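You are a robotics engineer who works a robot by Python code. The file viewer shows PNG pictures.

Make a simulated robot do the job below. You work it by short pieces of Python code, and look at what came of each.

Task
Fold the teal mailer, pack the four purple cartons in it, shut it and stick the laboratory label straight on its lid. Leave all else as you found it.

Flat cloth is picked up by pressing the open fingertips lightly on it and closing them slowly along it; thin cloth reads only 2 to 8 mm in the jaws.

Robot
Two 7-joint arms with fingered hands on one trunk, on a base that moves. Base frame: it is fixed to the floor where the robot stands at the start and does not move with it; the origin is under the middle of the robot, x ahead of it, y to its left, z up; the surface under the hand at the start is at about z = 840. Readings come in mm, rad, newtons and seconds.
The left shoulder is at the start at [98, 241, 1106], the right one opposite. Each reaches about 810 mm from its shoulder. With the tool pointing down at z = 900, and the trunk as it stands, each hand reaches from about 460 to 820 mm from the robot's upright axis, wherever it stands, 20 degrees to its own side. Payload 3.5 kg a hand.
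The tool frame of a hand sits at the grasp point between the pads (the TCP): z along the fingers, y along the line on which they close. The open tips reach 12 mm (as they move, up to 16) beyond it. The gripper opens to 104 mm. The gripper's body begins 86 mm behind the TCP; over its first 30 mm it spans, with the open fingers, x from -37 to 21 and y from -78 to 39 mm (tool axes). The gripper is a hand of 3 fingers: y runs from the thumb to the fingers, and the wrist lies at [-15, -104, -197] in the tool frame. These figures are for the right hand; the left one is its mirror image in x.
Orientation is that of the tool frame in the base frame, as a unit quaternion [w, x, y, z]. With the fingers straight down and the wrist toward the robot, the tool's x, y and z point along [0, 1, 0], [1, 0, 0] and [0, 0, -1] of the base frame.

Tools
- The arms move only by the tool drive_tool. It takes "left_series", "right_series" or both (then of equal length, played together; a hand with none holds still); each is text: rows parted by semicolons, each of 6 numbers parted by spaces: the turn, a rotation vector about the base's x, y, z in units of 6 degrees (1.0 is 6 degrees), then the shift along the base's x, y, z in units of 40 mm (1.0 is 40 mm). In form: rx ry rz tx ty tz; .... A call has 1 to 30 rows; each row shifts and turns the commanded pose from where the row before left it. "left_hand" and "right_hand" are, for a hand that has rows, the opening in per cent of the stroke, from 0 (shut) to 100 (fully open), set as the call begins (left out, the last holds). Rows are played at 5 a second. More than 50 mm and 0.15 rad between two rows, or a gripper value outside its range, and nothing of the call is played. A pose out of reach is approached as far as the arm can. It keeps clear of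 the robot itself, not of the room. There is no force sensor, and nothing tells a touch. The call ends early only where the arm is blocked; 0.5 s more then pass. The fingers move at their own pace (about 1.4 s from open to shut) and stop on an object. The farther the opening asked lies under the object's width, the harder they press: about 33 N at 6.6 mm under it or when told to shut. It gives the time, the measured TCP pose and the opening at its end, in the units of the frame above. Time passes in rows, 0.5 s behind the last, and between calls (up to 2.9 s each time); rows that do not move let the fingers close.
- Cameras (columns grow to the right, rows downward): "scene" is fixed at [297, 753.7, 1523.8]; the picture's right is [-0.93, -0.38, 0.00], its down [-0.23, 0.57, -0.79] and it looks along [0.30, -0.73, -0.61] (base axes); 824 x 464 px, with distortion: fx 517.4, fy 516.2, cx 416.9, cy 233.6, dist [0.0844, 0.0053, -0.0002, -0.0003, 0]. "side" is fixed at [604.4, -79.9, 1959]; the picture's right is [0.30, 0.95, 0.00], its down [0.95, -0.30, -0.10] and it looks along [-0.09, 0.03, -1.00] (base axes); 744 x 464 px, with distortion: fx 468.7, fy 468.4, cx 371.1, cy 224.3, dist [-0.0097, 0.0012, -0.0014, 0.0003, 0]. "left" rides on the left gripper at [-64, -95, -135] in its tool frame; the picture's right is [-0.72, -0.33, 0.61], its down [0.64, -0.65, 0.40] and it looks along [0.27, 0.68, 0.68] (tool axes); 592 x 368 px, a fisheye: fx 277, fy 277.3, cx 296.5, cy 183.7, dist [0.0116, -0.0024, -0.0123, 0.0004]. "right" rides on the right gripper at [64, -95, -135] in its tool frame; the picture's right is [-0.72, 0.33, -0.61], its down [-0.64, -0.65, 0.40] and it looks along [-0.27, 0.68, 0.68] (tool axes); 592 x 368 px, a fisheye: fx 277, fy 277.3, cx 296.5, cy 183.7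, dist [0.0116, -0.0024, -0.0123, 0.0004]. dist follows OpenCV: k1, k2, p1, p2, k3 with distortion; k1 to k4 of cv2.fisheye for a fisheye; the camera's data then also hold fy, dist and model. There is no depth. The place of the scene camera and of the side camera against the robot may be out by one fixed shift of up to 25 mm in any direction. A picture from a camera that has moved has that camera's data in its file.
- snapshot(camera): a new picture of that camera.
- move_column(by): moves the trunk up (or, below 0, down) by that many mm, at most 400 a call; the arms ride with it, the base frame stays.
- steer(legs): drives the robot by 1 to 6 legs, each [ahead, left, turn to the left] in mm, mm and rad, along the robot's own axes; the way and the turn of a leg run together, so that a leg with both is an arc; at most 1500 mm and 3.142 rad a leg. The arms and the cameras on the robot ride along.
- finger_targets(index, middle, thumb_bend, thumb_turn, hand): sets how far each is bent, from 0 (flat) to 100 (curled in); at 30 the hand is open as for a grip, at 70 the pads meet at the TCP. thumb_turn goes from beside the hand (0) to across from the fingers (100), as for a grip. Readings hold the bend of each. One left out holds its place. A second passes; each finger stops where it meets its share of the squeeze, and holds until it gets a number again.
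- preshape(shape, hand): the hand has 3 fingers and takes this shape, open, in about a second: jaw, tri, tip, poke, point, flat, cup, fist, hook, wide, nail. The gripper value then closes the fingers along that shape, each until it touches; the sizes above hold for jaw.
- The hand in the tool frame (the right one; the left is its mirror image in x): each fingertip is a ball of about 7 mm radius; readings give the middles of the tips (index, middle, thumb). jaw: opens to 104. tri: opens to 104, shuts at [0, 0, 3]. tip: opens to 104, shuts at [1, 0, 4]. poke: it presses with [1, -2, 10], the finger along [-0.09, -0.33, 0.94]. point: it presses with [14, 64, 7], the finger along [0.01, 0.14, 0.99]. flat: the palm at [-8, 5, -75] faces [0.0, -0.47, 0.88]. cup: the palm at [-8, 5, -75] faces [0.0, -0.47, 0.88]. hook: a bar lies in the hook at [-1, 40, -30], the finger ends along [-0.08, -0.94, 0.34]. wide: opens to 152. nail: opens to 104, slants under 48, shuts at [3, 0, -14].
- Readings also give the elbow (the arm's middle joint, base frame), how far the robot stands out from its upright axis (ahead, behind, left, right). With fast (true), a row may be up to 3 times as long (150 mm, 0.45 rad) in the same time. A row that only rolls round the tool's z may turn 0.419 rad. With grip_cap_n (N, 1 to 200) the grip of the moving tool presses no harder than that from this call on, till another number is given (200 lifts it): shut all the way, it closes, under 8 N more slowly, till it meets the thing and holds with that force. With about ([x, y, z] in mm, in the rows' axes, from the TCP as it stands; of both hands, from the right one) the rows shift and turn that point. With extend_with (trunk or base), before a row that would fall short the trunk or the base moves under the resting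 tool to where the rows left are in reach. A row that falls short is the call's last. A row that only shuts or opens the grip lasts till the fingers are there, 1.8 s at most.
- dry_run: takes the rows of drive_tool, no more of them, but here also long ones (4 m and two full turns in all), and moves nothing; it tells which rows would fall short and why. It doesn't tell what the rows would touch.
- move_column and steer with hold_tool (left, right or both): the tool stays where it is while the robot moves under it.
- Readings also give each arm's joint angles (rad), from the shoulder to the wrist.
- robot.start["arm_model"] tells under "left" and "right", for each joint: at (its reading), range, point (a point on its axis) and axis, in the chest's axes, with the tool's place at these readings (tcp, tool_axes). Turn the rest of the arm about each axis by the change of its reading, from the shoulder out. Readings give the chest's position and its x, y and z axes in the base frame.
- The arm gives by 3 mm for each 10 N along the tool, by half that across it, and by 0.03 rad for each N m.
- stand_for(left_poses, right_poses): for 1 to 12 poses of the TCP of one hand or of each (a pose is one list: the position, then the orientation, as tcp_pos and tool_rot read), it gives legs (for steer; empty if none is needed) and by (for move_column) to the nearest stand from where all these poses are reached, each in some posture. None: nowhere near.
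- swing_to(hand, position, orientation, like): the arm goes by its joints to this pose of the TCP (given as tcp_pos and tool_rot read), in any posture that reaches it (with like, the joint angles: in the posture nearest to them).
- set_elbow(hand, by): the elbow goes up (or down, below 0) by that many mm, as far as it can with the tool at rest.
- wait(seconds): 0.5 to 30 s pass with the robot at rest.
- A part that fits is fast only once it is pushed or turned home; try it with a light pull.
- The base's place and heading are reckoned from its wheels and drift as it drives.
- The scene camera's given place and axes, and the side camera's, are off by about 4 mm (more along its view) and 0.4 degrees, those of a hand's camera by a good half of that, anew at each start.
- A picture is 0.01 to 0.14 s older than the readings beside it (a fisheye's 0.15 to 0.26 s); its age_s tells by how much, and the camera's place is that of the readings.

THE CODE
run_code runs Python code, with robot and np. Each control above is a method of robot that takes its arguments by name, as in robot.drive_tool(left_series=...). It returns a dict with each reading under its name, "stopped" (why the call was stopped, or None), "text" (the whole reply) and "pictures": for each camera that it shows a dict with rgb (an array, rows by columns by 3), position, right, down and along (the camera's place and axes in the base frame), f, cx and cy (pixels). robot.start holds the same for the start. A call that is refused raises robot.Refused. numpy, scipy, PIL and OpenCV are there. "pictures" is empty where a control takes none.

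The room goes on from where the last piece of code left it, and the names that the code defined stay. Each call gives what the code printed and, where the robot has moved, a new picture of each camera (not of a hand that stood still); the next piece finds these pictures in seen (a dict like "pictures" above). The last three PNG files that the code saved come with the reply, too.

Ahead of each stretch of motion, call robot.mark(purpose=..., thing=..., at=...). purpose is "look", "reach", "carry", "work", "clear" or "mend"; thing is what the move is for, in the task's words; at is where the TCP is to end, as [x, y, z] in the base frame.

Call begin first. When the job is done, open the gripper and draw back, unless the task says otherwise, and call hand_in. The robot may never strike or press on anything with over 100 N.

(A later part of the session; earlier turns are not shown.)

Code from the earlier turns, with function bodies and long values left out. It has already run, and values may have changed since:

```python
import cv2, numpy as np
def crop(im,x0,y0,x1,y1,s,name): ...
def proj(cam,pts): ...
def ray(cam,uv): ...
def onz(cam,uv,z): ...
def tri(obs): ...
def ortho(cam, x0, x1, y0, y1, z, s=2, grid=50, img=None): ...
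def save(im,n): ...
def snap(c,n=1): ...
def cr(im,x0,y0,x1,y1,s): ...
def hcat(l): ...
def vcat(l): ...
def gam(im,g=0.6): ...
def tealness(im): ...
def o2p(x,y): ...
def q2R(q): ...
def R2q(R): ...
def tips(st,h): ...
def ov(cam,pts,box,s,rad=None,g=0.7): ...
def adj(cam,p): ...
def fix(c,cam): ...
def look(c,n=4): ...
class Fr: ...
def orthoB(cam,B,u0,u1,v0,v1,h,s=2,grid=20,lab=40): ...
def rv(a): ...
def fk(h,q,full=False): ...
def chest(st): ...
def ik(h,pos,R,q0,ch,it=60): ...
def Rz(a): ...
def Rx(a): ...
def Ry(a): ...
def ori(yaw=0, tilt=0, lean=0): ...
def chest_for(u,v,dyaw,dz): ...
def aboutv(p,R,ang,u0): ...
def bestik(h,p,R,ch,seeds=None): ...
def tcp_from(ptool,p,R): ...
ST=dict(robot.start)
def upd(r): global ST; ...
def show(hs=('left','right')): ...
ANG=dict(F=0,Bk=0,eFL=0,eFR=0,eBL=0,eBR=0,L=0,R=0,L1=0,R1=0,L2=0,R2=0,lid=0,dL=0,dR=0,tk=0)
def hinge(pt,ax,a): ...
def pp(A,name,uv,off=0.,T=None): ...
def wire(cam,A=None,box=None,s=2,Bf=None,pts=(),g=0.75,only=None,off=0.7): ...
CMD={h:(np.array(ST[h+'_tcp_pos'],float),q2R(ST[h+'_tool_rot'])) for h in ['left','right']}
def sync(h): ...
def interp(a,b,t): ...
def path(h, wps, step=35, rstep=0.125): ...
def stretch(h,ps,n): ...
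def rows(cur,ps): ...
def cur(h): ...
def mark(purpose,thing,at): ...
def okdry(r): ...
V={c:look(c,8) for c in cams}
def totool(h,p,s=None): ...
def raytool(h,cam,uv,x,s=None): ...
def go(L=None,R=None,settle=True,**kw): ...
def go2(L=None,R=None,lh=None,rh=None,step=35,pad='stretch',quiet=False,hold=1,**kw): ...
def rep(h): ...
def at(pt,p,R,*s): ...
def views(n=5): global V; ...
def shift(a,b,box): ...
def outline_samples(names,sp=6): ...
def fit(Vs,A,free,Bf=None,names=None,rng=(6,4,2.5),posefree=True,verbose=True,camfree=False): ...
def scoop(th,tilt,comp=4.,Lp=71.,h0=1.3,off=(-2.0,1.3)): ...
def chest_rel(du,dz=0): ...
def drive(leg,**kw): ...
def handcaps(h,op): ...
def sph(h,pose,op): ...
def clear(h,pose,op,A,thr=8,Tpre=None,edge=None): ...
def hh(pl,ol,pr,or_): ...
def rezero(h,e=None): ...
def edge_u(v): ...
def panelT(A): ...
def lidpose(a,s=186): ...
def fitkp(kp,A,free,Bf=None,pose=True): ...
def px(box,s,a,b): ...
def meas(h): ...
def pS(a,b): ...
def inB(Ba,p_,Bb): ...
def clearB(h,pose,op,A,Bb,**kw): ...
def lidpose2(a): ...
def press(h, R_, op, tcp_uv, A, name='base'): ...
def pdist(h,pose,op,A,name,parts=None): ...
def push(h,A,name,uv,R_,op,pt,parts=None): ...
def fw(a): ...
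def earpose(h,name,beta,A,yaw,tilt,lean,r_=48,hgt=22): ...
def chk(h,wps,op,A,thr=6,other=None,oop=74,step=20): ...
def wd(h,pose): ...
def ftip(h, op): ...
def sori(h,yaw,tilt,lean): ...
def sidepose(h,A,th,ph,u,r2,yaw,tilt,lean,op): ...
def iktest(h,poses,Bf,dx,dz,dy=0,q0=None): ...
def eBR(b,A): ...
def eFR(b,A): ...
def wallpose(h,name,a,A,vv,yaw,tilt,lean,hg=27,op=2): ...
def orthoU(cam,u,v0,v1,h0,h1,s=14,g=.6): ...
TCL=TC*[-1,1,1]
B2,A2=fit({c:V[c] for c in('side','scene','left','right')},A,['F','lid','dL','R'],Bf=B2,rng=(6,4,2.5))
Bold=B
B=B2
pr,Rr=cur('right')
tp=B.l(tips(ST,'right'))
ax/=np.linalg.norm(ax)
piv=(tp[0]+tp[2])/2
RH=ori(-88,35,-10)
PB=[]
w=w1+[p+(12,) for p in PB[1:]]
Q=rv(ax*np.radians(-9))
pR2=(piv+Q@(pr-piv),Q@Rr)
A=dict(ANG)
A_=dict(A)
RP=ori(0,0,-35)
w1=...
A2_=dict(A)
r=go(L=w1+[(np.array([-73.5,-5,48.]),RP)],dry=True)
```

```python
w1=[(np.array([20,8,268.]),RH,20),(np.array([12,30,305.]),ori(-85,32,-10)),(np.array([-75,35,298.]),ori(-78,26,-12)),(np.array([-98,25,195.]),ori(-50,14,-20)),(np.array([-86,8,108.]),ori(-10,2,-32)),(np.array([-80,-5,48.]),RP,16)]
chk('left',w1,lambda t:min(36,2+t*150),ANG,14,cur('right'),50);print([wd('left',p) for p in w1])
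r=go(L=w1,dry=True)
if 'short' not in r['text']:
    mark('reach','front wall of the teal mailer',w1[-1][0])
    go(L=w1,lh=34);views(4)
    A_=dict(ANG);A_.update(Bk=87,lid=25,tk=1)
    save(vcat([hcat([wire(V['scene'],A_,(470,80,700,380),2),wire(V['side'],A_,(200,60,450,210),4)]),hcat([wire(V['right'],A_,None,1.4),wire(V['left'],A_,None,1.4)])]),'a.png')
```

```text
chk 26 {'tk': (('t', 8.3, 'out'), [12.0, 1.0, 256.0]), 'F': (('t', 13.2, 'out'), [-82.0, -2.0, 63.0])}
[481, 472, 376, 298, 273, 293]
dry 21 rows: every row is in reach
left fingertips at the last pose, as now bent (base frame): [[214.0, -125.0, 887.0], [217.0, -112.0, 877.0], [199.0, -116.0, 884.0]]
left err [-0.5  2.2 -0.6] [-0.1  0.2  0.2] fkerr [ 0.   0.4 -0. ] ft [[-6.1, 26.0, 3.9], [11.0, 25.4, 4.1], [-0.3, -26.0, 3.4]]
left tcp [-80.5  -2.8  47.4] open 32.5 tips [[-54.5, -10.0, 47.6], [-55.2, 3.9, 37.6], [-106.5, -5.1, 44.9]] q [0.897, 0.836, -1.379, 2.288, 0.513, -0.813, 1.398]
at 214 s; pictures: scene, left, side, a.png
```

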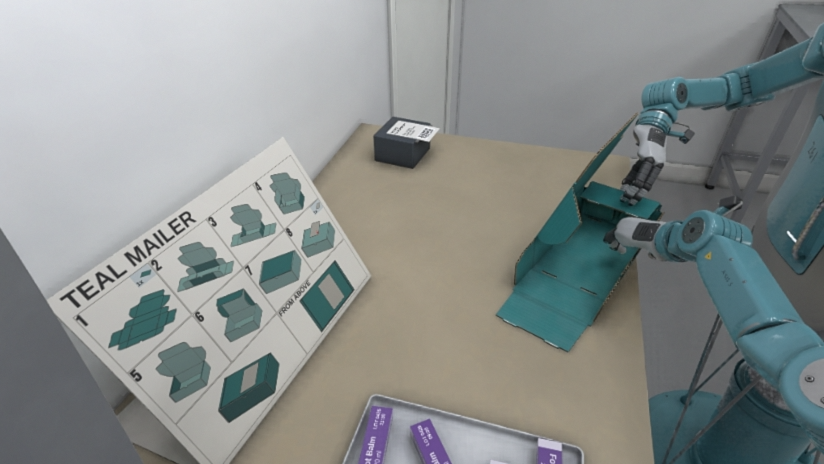

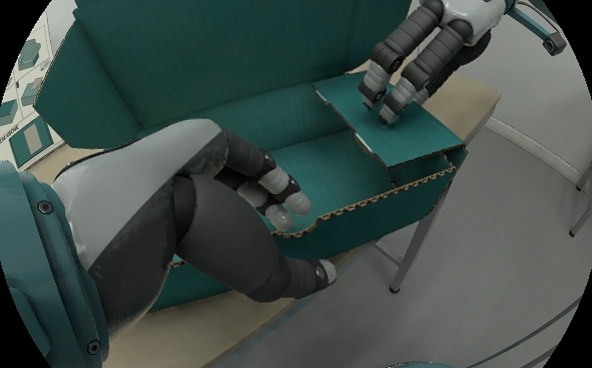

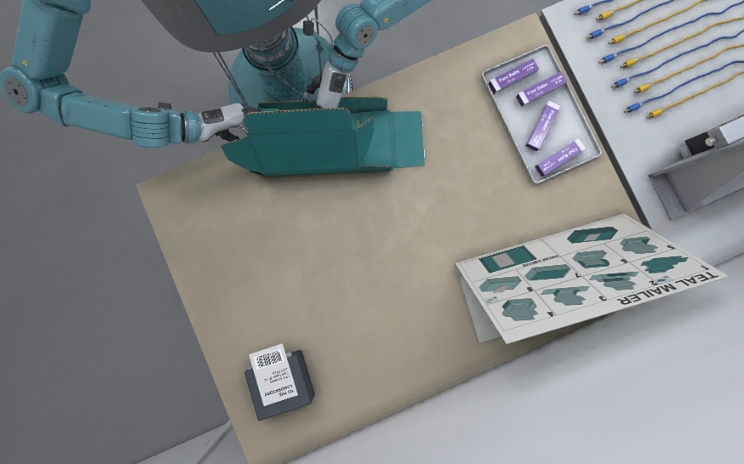

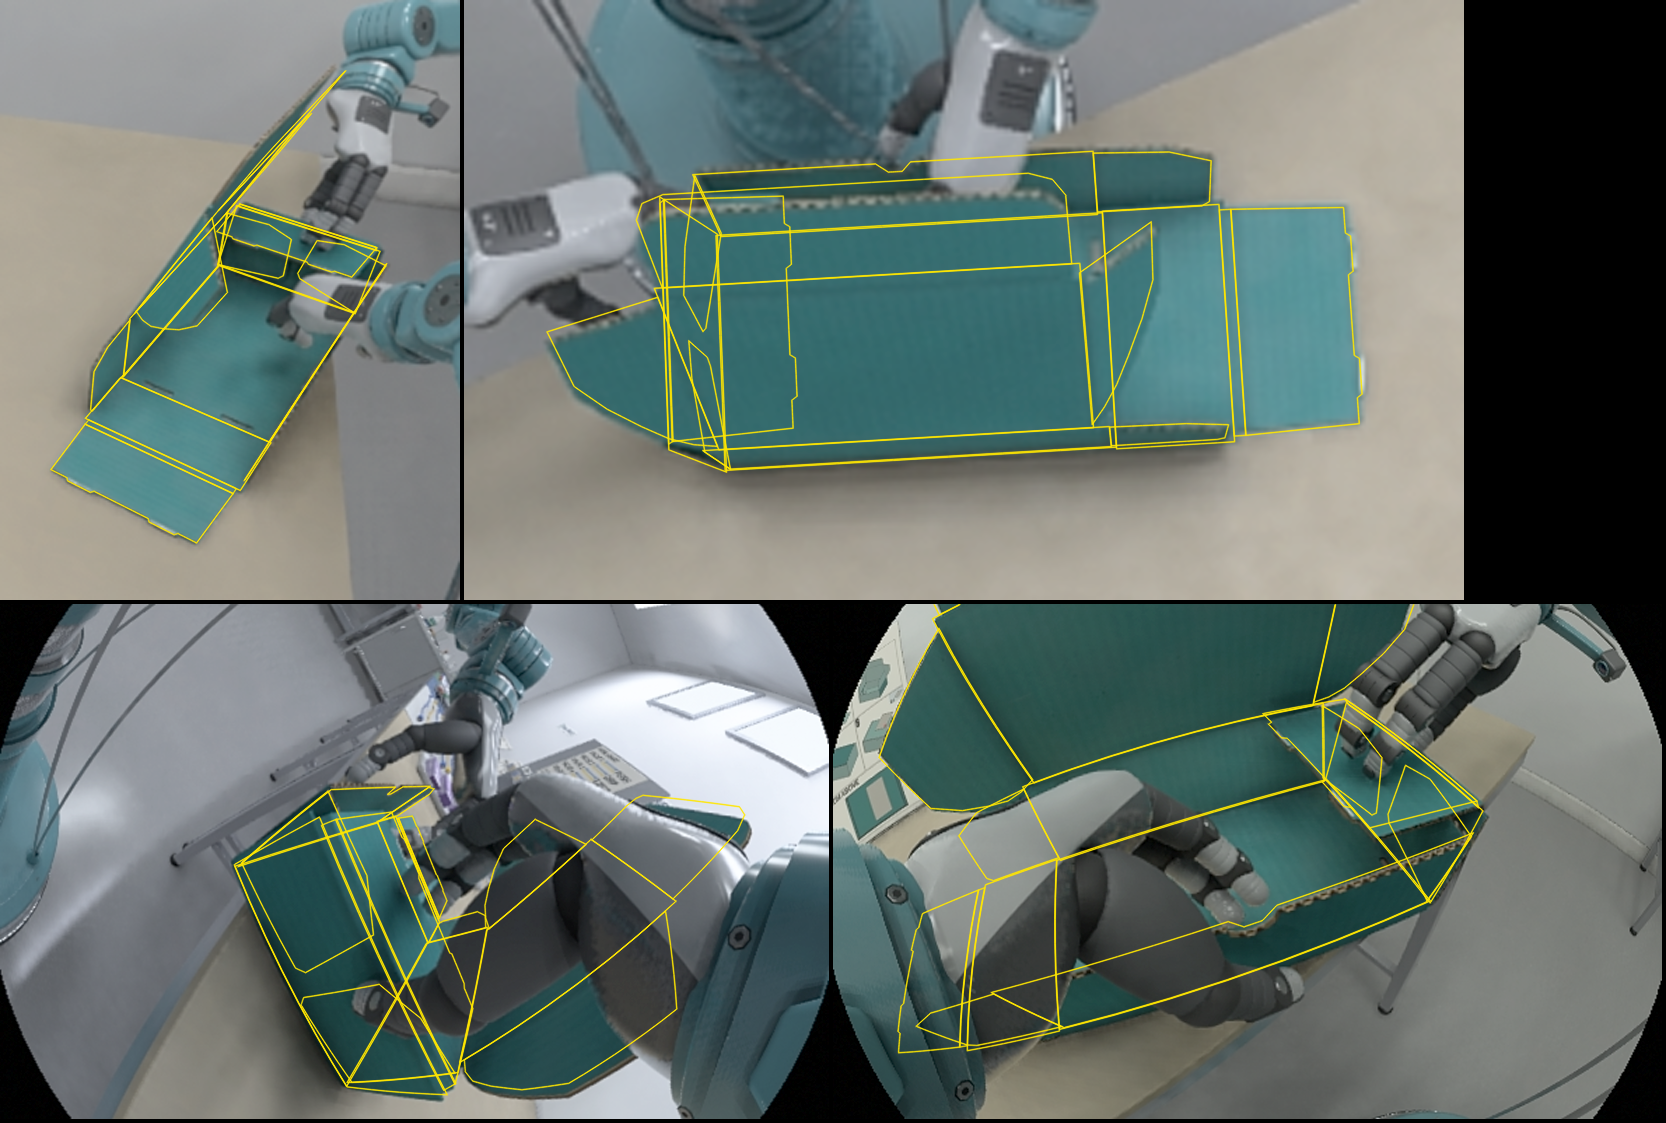

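```python
ANG.update(Bk=87,lid=23,tk=0)
mark('work','front wall of the teal mailer: hold it upright',(-74.5,-5,48))
go(L=[(np.array([-74.5,-6,48.]),RP,2)],lh=0,grip_cap_n=30,hold=2);views(4)
A_=dict(ANG);A_.update(F=89)
B3,A3=fit({c:V[c] for c in('side','scene','left','right')},A_,['F','lid','R'],rng=(5,3,2))
save(vcat([hcat([wire(V['scene'],A3,(470,80,700,380),2,Bf=B3),wire(V['side'],A3,(200,60,450,210),4,Bf=B3)]),hcat([wire(V['right'],A3,(140,90,420,368),2.4,Bf=B3),wire(V['left'],A3,(160,50,520,330),2.4,Bf=B3)])]),'a.png')
```

```text
left err [-0.   2.4 -1.5] [-0.   0.2  0.2] fkerr [ 0.   1.3 -1.2] ft [[-5.5, 3.8, 4.0], [11.1, 4.6, 3.8], [0.4, -13.5, 2.3]]
left tcp [-74.5  -3.6  46.5] open 2.6 tips [[-70.7, -10.4, 46.4], [-70.0, 3.3, 37.0], [-88.0, -4.7, 44.4]] q [0.906, 0.822, -1.379, 2.269, 0.524, -0.815, 1.391]
shift [ 1.7 -1.1] dyaw -0.84 {'F': 80.7, 'lid': 22.1, 'R': 74.4} {'side': (205, [-0.2, 0.1, 0.0]), 'scene': (238, [0.8, -0.0, 0.1]), 'left': (112, [-2.3, -1.1, -1.4]), 'right': (87, [0.2, -0.9, -0.5])} rms 0.96
at 216 s; pictures: scene, left, side, a.png
```

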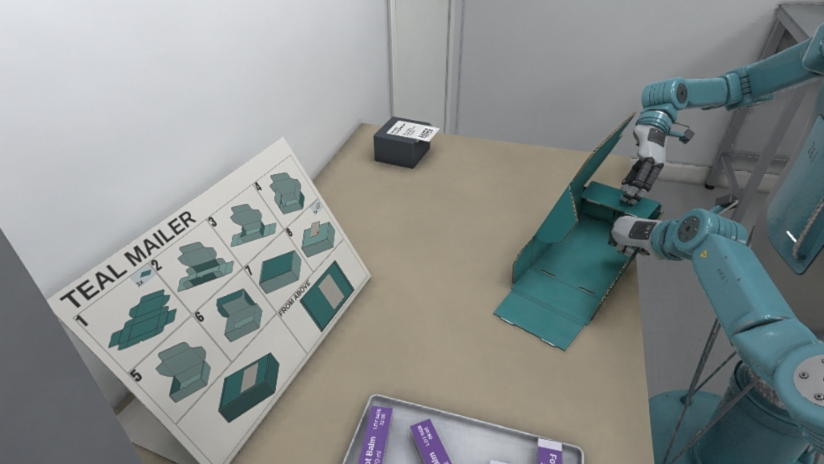

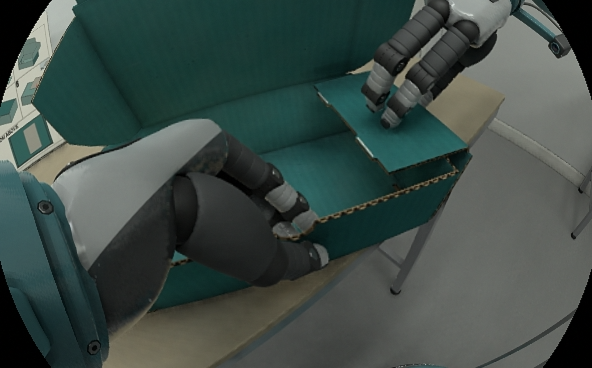

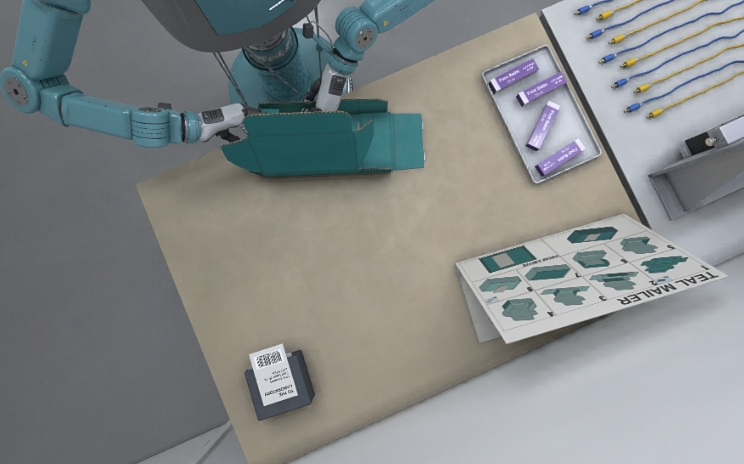

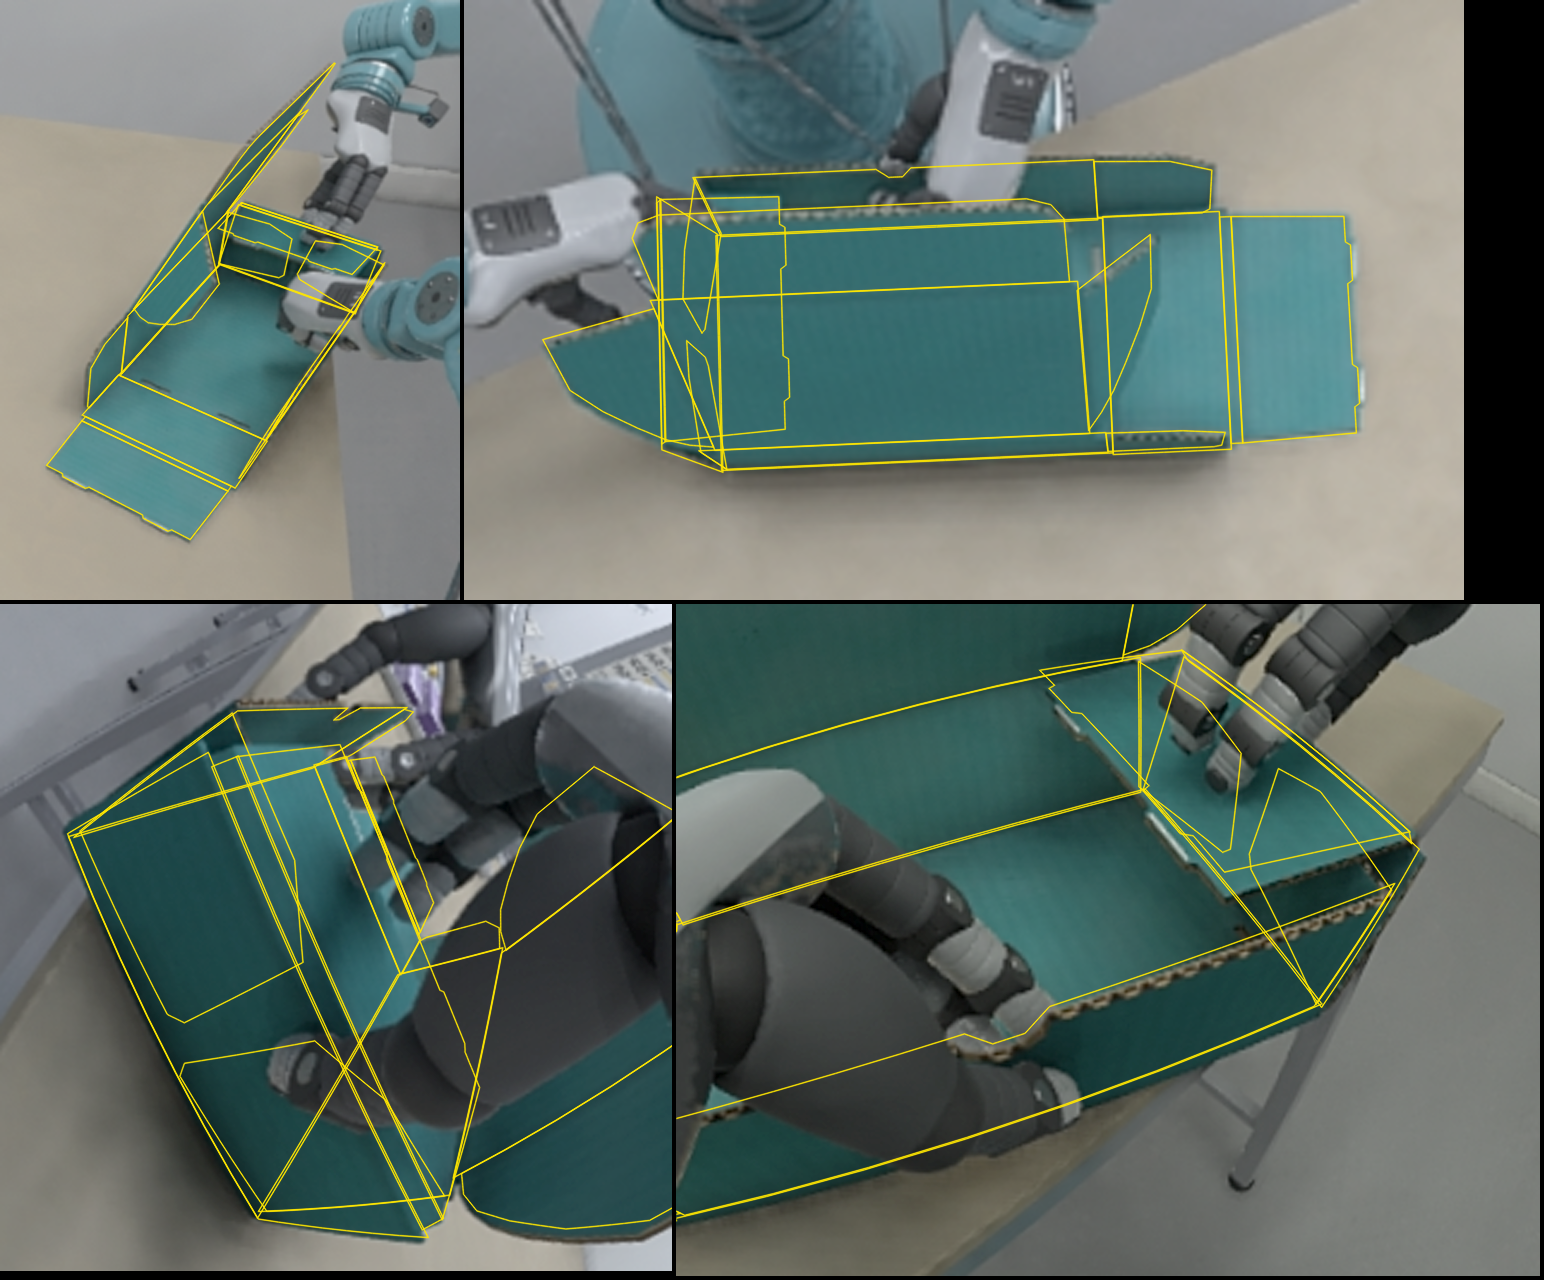

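```python
pl,Rl=cur('left');piv=np.array([-72.,0,2.])
def rotF(d,dn):
    Q=Ry(d);return (piv+Q@(pl-piv)+[0,0,-dn],Q@Rl)
w=[rotF(1,3.0)+(3,),rotF(5,3.5)+(3,),rotF(10,3.5)+(3,)]
print(w[-1][0])
go(L=w,hold=1);views(4)
A_=dict(A3);A_.update(F=88)
B4,A4=fit({c:V[c] for c in('side','scene','left','right')},A_,['F','lid','R'],Bf=B3,rng=(5,3,2))
save(vcat([hcat([wire(V['scene'],A4,(470,80,700,380),2,Bf=B4),wire(V['side'],A4,(200,60,450,210),4,Bf=B4)]),hcat([wire(V['right'],A4,(140,90,420,368),2.4,Bf=B4),wire(V['left'],A4,(160,50,520,330),2.4,Bf=B4)])]),'a.png')
```

```text
[-66.47420321  -6.          44.23527708]
left err [0.  0.1 1.3] [-0.1 -0.4 -0.2] fkerr [-0.3 -0.4  2.4] ft [[-5.1, 2.3, 3.1], [14.2, 5.5, 3.5], [1.2, -9.3, 2.1]]
left tcp [-66.4  -5.9  45.5] open 0.3 tips [[-64.1, -11.9, 45.5], [-62.8, 3.7, 33.7], [-76.0, -6.1, 44.7]] q [1.021, 0.761, -1.396, 2.178, 0.798, -0.885, 1.332]
shift [ 2.3 -0.8] dyaw -1.46 {'F': 91.2, 'lid': 21.0, 'R': 73.7} {'side': (202, [0.3, -0.0, 0.0]), 'scene': (265, [-0.2, 0.3, 0.0]), 'left': (121, [-2.5, -2.5, -1.5]), 'right': (82, [0.4, -1.8, 0.0])} rms 0.99
at 218 s; pictures: scene, left, side, a.png
```

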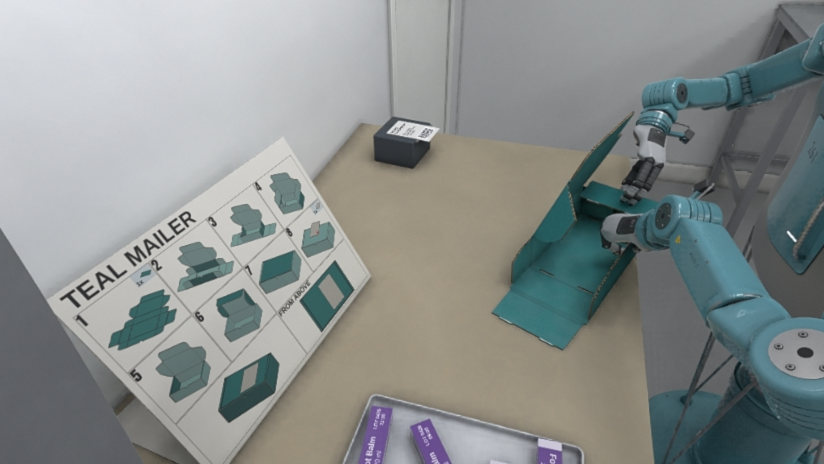

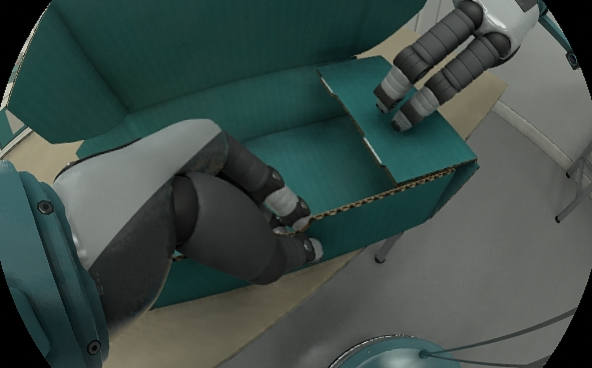

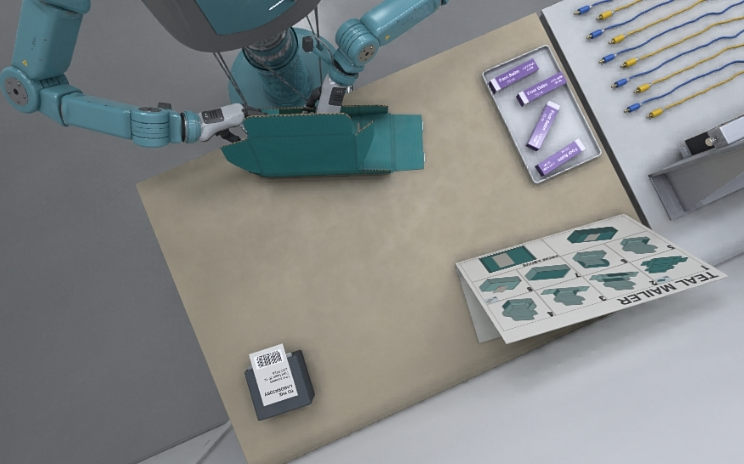

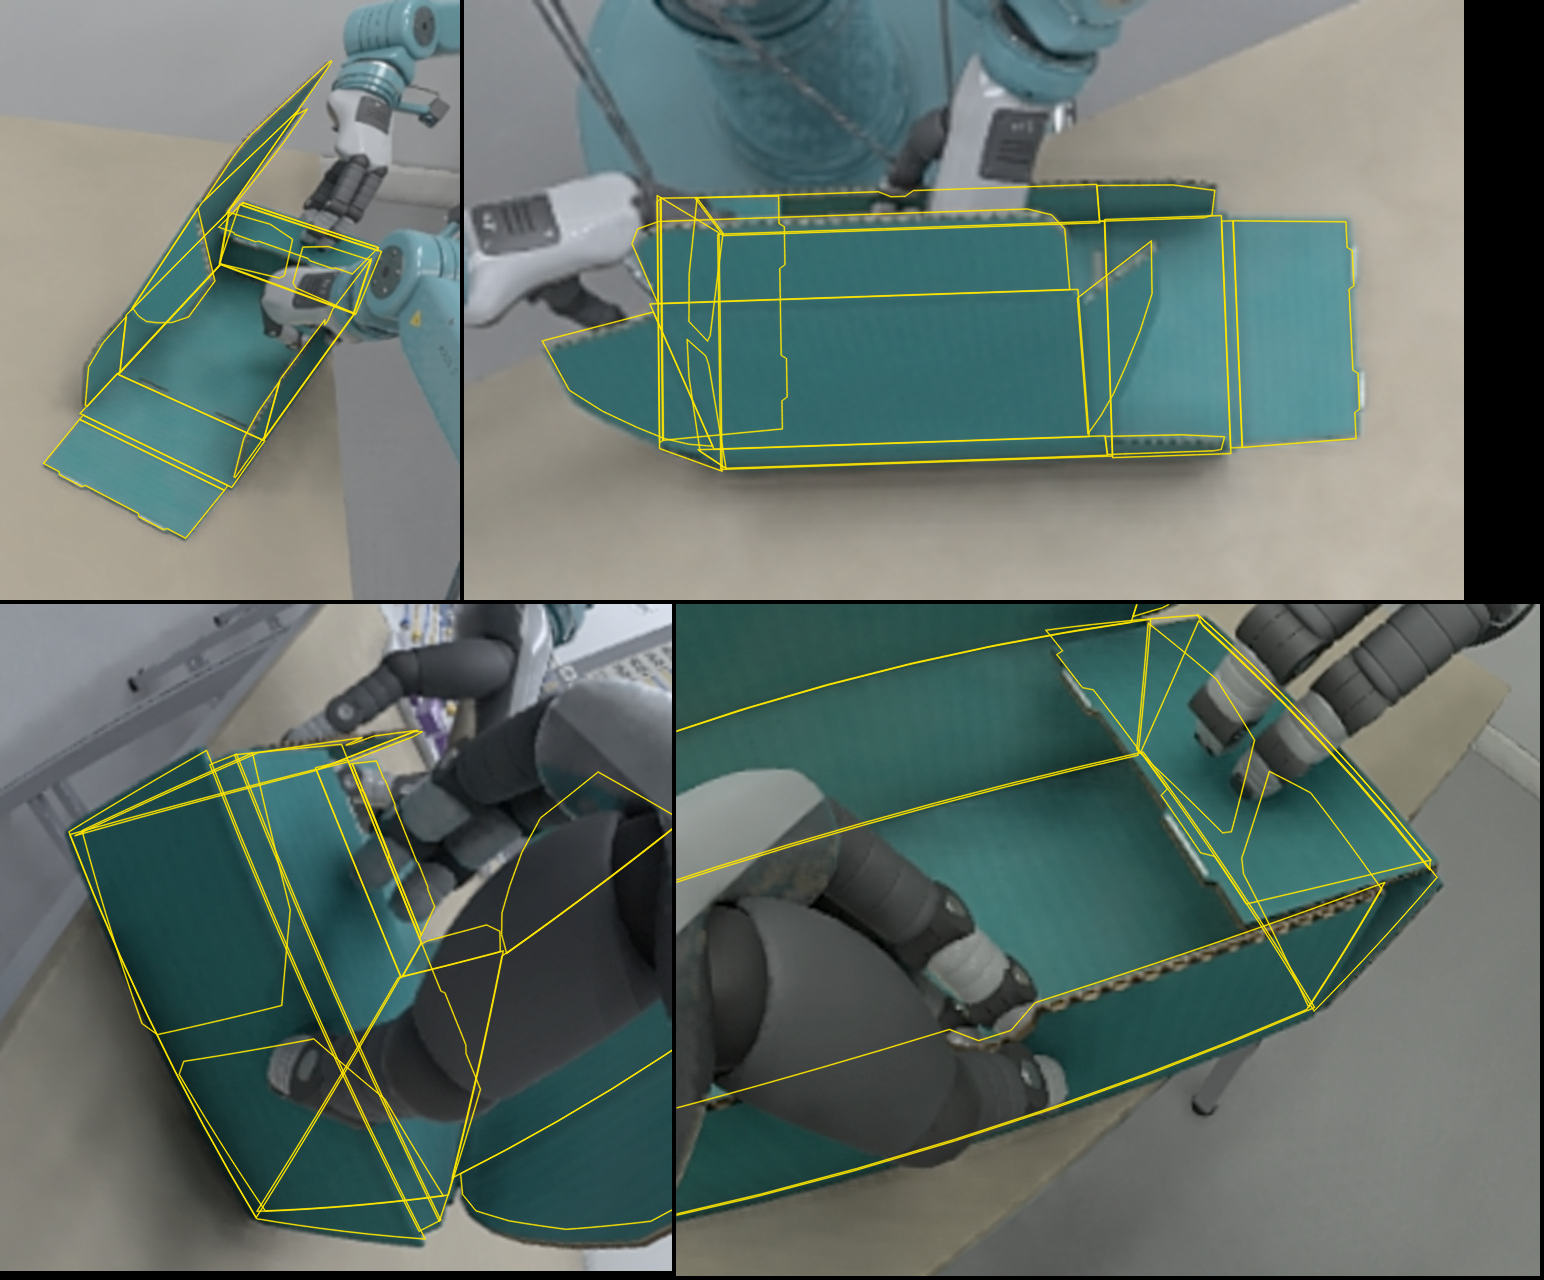

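```python
wl=rotF(7.6,3.5);wlw=(B.w(wl[0]),B.R@wl[1])
B=Fr(B4.o[0]-1,B4.o[1]-1.8,B4.yaw);ANG.update(A4);ANG.update(F=88.5,Bk=86,lid=23)
wl=(B.l(wlw[0]),B.R.T@wlw[1])
w=[(np.array([-9,-106,79.5]),ori(104,17,-19),8),(np.array([-8,-96.5,76.]),ori(97,14,-17),8),(np.array([-7,-96.5,62.]),ori(94,5,-15),7)]
r=go(L=[wl],R=w,dry=True)
if 'short' not in r['text']:
    mark('work','right side wall of the teal mailer: roll it over the ears',w[-1][0])
    go(L=[wl],R=w);views(4)
    A_=dict(ANG);A_.update(R=90,R1=58,R2=60,eFR=90,eBR=90)
    B4,A4=fit({c:V[c] for c in('side','scene','left','right')},A_,['F','lid','R'],rng=(5,3,2))
    save(vcat([hcat([wire(V['scene'],A4,(470,80,700,380),2,Bf=B4),wire(V['side'],A4,(200,60,450,210),4,Bf=B4)]),hcat([wire(V['right'],A4,(140,90,420,368),2.4,Bf=B4),wire(V['left'],A4,(160,50,520,330),2.4,Bf=B4)])]),'a.png')
```

```text
dry 7 rows: every row is in reach
left fingertips at the last pose, as now bent (base frame): [[219.0, -126.0, 883.0], [224.0, -111.0, 872.0], [209.0, -118.0, 882.0]]
right fingertips at the last pose, as now bent (base frame): [[255.0, -193.0, 900.0], [271.0, -197.0, 904.0], [248.0, -258.0, 897.0]]
left err [2.6 1.2 2.7] [-0.3 -0.  -0. ] fkerr [ 1.2 -0.4  2.8] ft [[-4.9, 3.3, 2.7], [14.2, 5.5, 3.5], [1.4, -7.8, 2.2]]
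left tcp [-67.4  -3.9  47.1] open 0.3 tips [[-63.9, -9.3, 47.3], [-63.7, 5.8, 35.4], [-75.5, -4.2, 45.5]] q [0.997, 0.773, -1.389, 2.197, 0.744, -0.869, 1.344]
right err [-3.1 -0.5  0.3] [-0.1 -0.1 -0. ] fkerr [-1.5 -1.5  0.3] ft [[5.6, 32.2, 4.2], [-11.2, 32.0, 4.2], [-0.2, -34.5, 2.9]]
right tcp [-10.1 -97.   62.3] open 50.8 tips [[-17.4, -65.0, 59.5], [-1.2, -64.1, 63.8], [-6.0, -130.9, 56.7]] q [0.468, 0.677, -0.686, 2.349, 0.763, -1.255, -0.286]
shift [0.6 2.8] dyaw 0.17 {'F': 90.3, 'lid': 22.5, 'R': 83.2} {'side': (199, [0.2, -0.0, -0.0]), 'scene': (266, [-0.2, 0.1, 0.1]), 'left': (118, [-2.0, -1.3, -2.6]), 'right': (107, [0.7, -1.3, 0.3])} rms 0.72
at 220 s; pictures: scene, right, side, a.png
```

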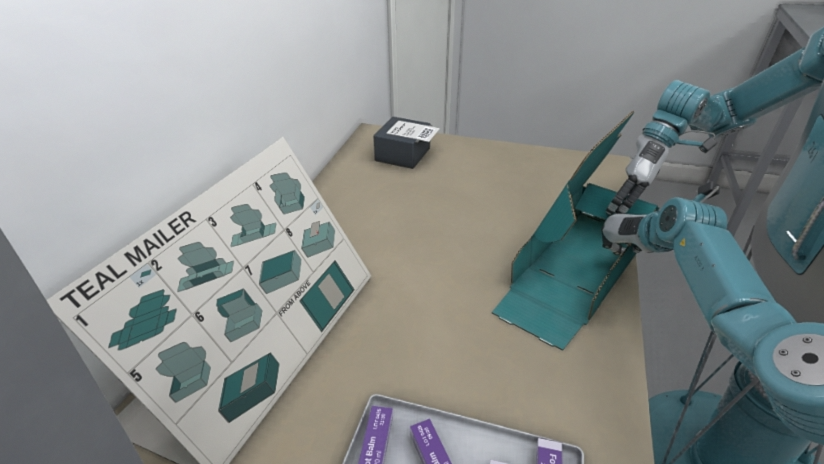

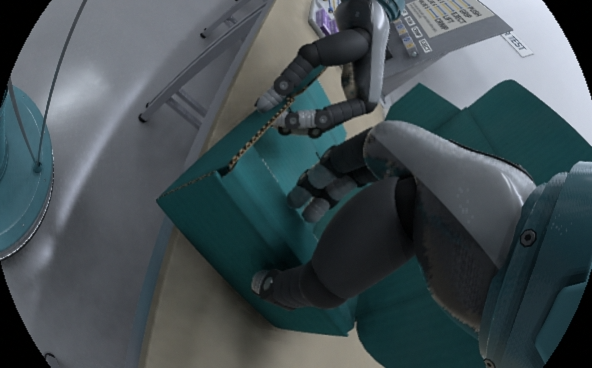

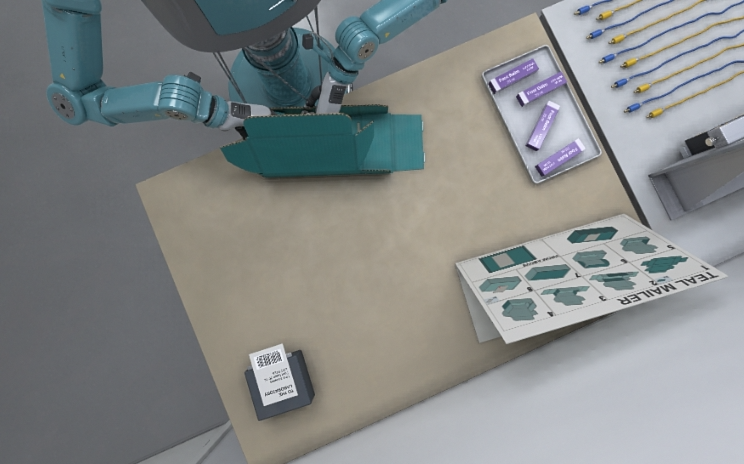

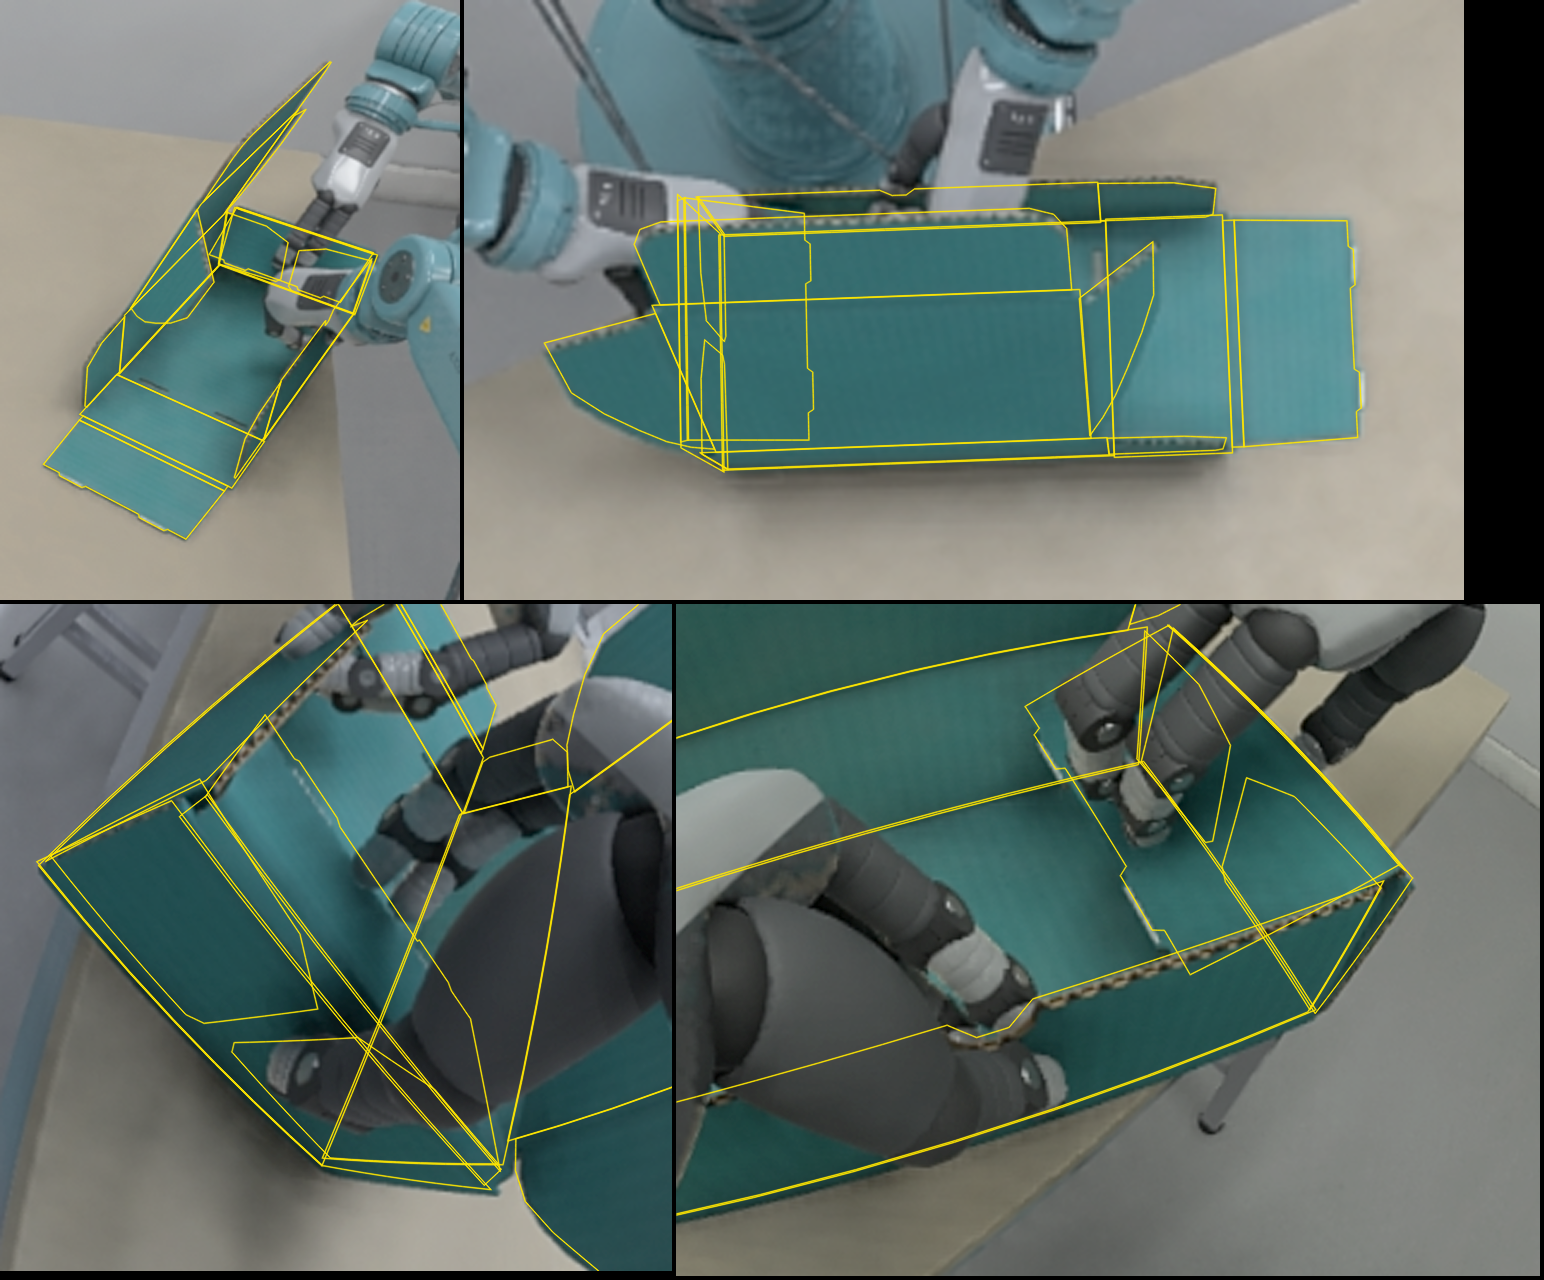

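```python
mark('work','right inner wall of the teal mailer: press it out against the ears',(-3,-114,33))
r=go(R=[(np.array([-5,-99.5,50.]),ori(93,2,-14),6)],rh=35,hold=0,grip_cap_n=24)
e=B.R.T@(np.array(ST['right_tcp_pos'])-CMD['right'][0])
if e[2]<3.2 and ST['right_opening']<42:
    r=go(R=[(np.array([-4,-106.5,40.]),ori(92,1,-13),6)],rh=20,hold=1)
views(4)
A_=dict(ANG);A_.update(F=90,R=89,R1=78,R2=82,eFR=90,eBR=90)
save(hcat([wire(V['right'],A_,(140,90,420,368),2.6),wire(V['left'],A_,(240,50,520,330),2.6)]),'a.png')
```

```text
right err [-1.5 -0.1  0.6] [ 0.3 -0.1 -0.1] fkerr [-1.1 -1.4  1.2] ft [[5.5, 28.6, 4.6], [-11.2, 25.8, 2.4], [-0.7, -25.8, 2.1]]
right tcp [ -6.5 -99.6  50.6] open 41.1 tips [[-12.4, -71.1, 45.9], [3.4, -73.2, 52.0], [-3.7, -125.2, 47.7]] q [0.475, 0.66, -0.705, 2.323, 0.735, -1.293, -0.262]
right err [-0.7 -1.4  0.4] [-0.4 -0.  -0.4] fkerr [-1.6 -2.9 -0.5] ft [[6.3, 13.7, 2.6], [-11.1, 14.4, 2.3], [-0.8, -13.1, 1.1]]
right tcp [  -4.7 -107.9   40.4] open 23.2 tips [[-10.7, -94.4, 36.6], [6.1, -93.2, 40.8], [-3.3, -121.0, 39.4]] q [0.456, 0.67, -0.707, 2.309, 0.724, -1.295, -0.25]
at 223 s; pictures: scene, right, side, a.png
```

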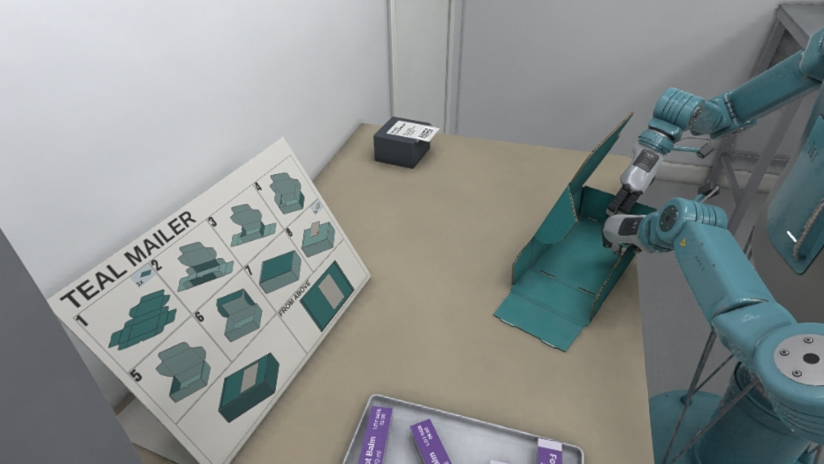

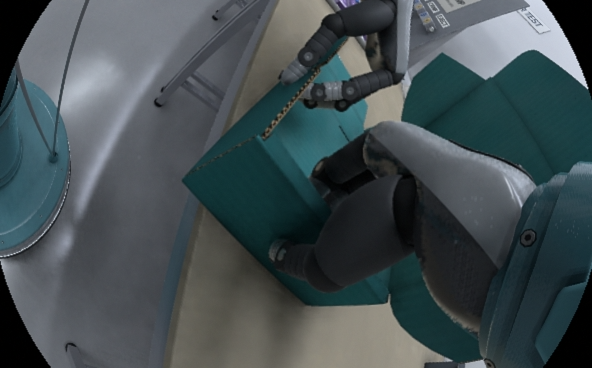

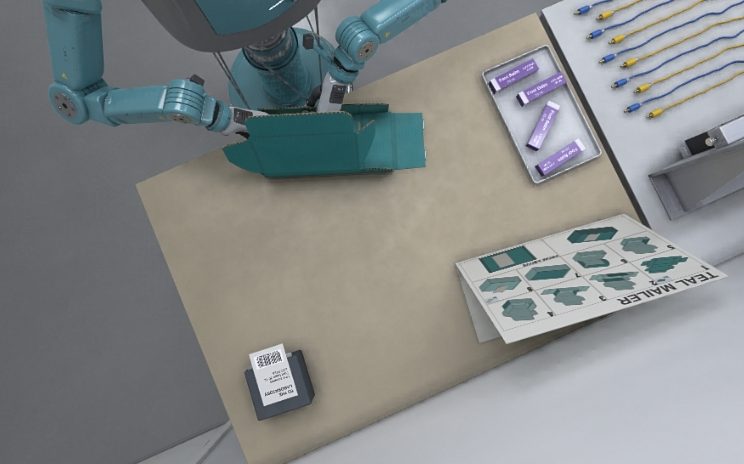

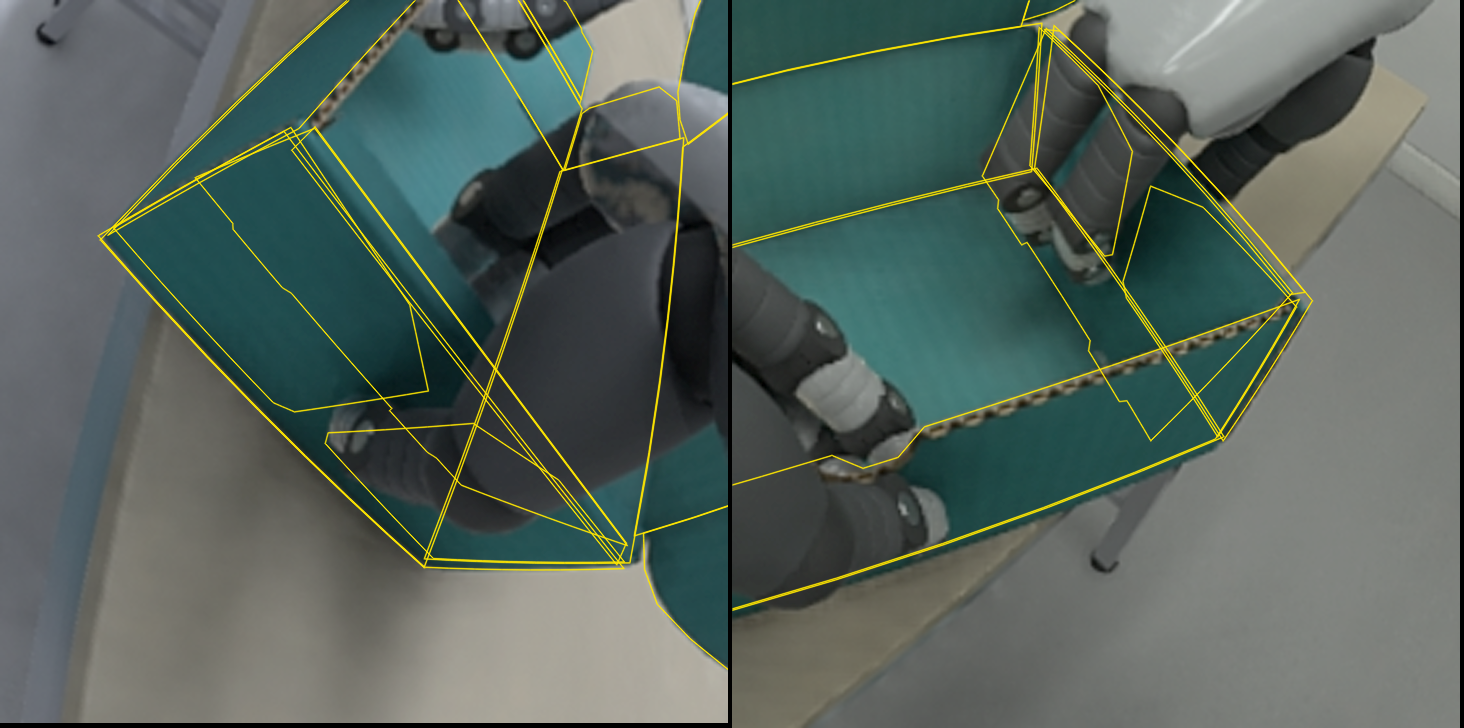

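```python
r=go(R=[(np.array([-4,-111.,35.]),ori(91.5,0,-12),4)],rh=0,hold=2,grip_cap_n=32)
print(ST['text'][-300:])
views(6)
A_=dict(ANG);A_.update(F=90,R=90,R1=90,R2=90,eFR=90,eBR=90)
B4,A4=fit({c:V[c] for c in('side','scene','left','right')},A_,['F','lid'],rng=(5,3,2))
save(hcat([gam(cr(V['right']['rgb'],160,100,420,330,3),.6),gam(cr(V['left']['rgb'],300,40,480,230,4.5),.55)]),'a.png')
save(hcat([wire(V['right'],A4,(160,100,420,330),3,Bf=B4),wire(V['left'],A4,(300,40,480,230),4.5,Bf=B4)]),'b.png')
```

```text
right err [-2.1  0.6  5. ] [ 0.3 -0.2 -0.1] fkerr [-1.9  0.4  4.2] ft [[4.5, 8.8, 3.1], [-11.9, 9.2, 1.8], [0.0, -8.9, 1.1]]
right tcp [  -6.1 -110.4   40. ] open 9.9 tips [[-10.1, -101.7, 36.1], [5.7, -100.9, 40.8], [-5.7, -119.3, 38.9]] q [0.461, 0.67, -0.705, 2.304, 0.735, -1.306, -0.241]
t the tool's z of: [1.745, -4.363]
trunk travel left (down, up): [-304.0, 450.0]
robot x, y, heading: [-135.6, -177.8, 0.116]
stands out: [430.0, 240.0, 497.0, 488.0]
chest position: [-93.2, -171.7, 1210.7]
chest axes: [[0.9861, 0.1117, -0.1231], [-0.1125, 0.9936, -0.0003], [0.1223, 0.0141, 0.9924]]
shift [-0.6  5.2] dyaw 0.88 {'F': 90.4, 'lid': 22.4} {'side': (212, [0.6, -0.0, -0.0]), 'scene': (273, [-0.1, 0.1, 0.0]), 'left': (125, [-0.9, -2.2, -1.6]), 'right': (115, [-0.9, -3.3, 1.3])} rms 0.82
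at 224 s; pictures: scene, right, side, a.png, b.png
```

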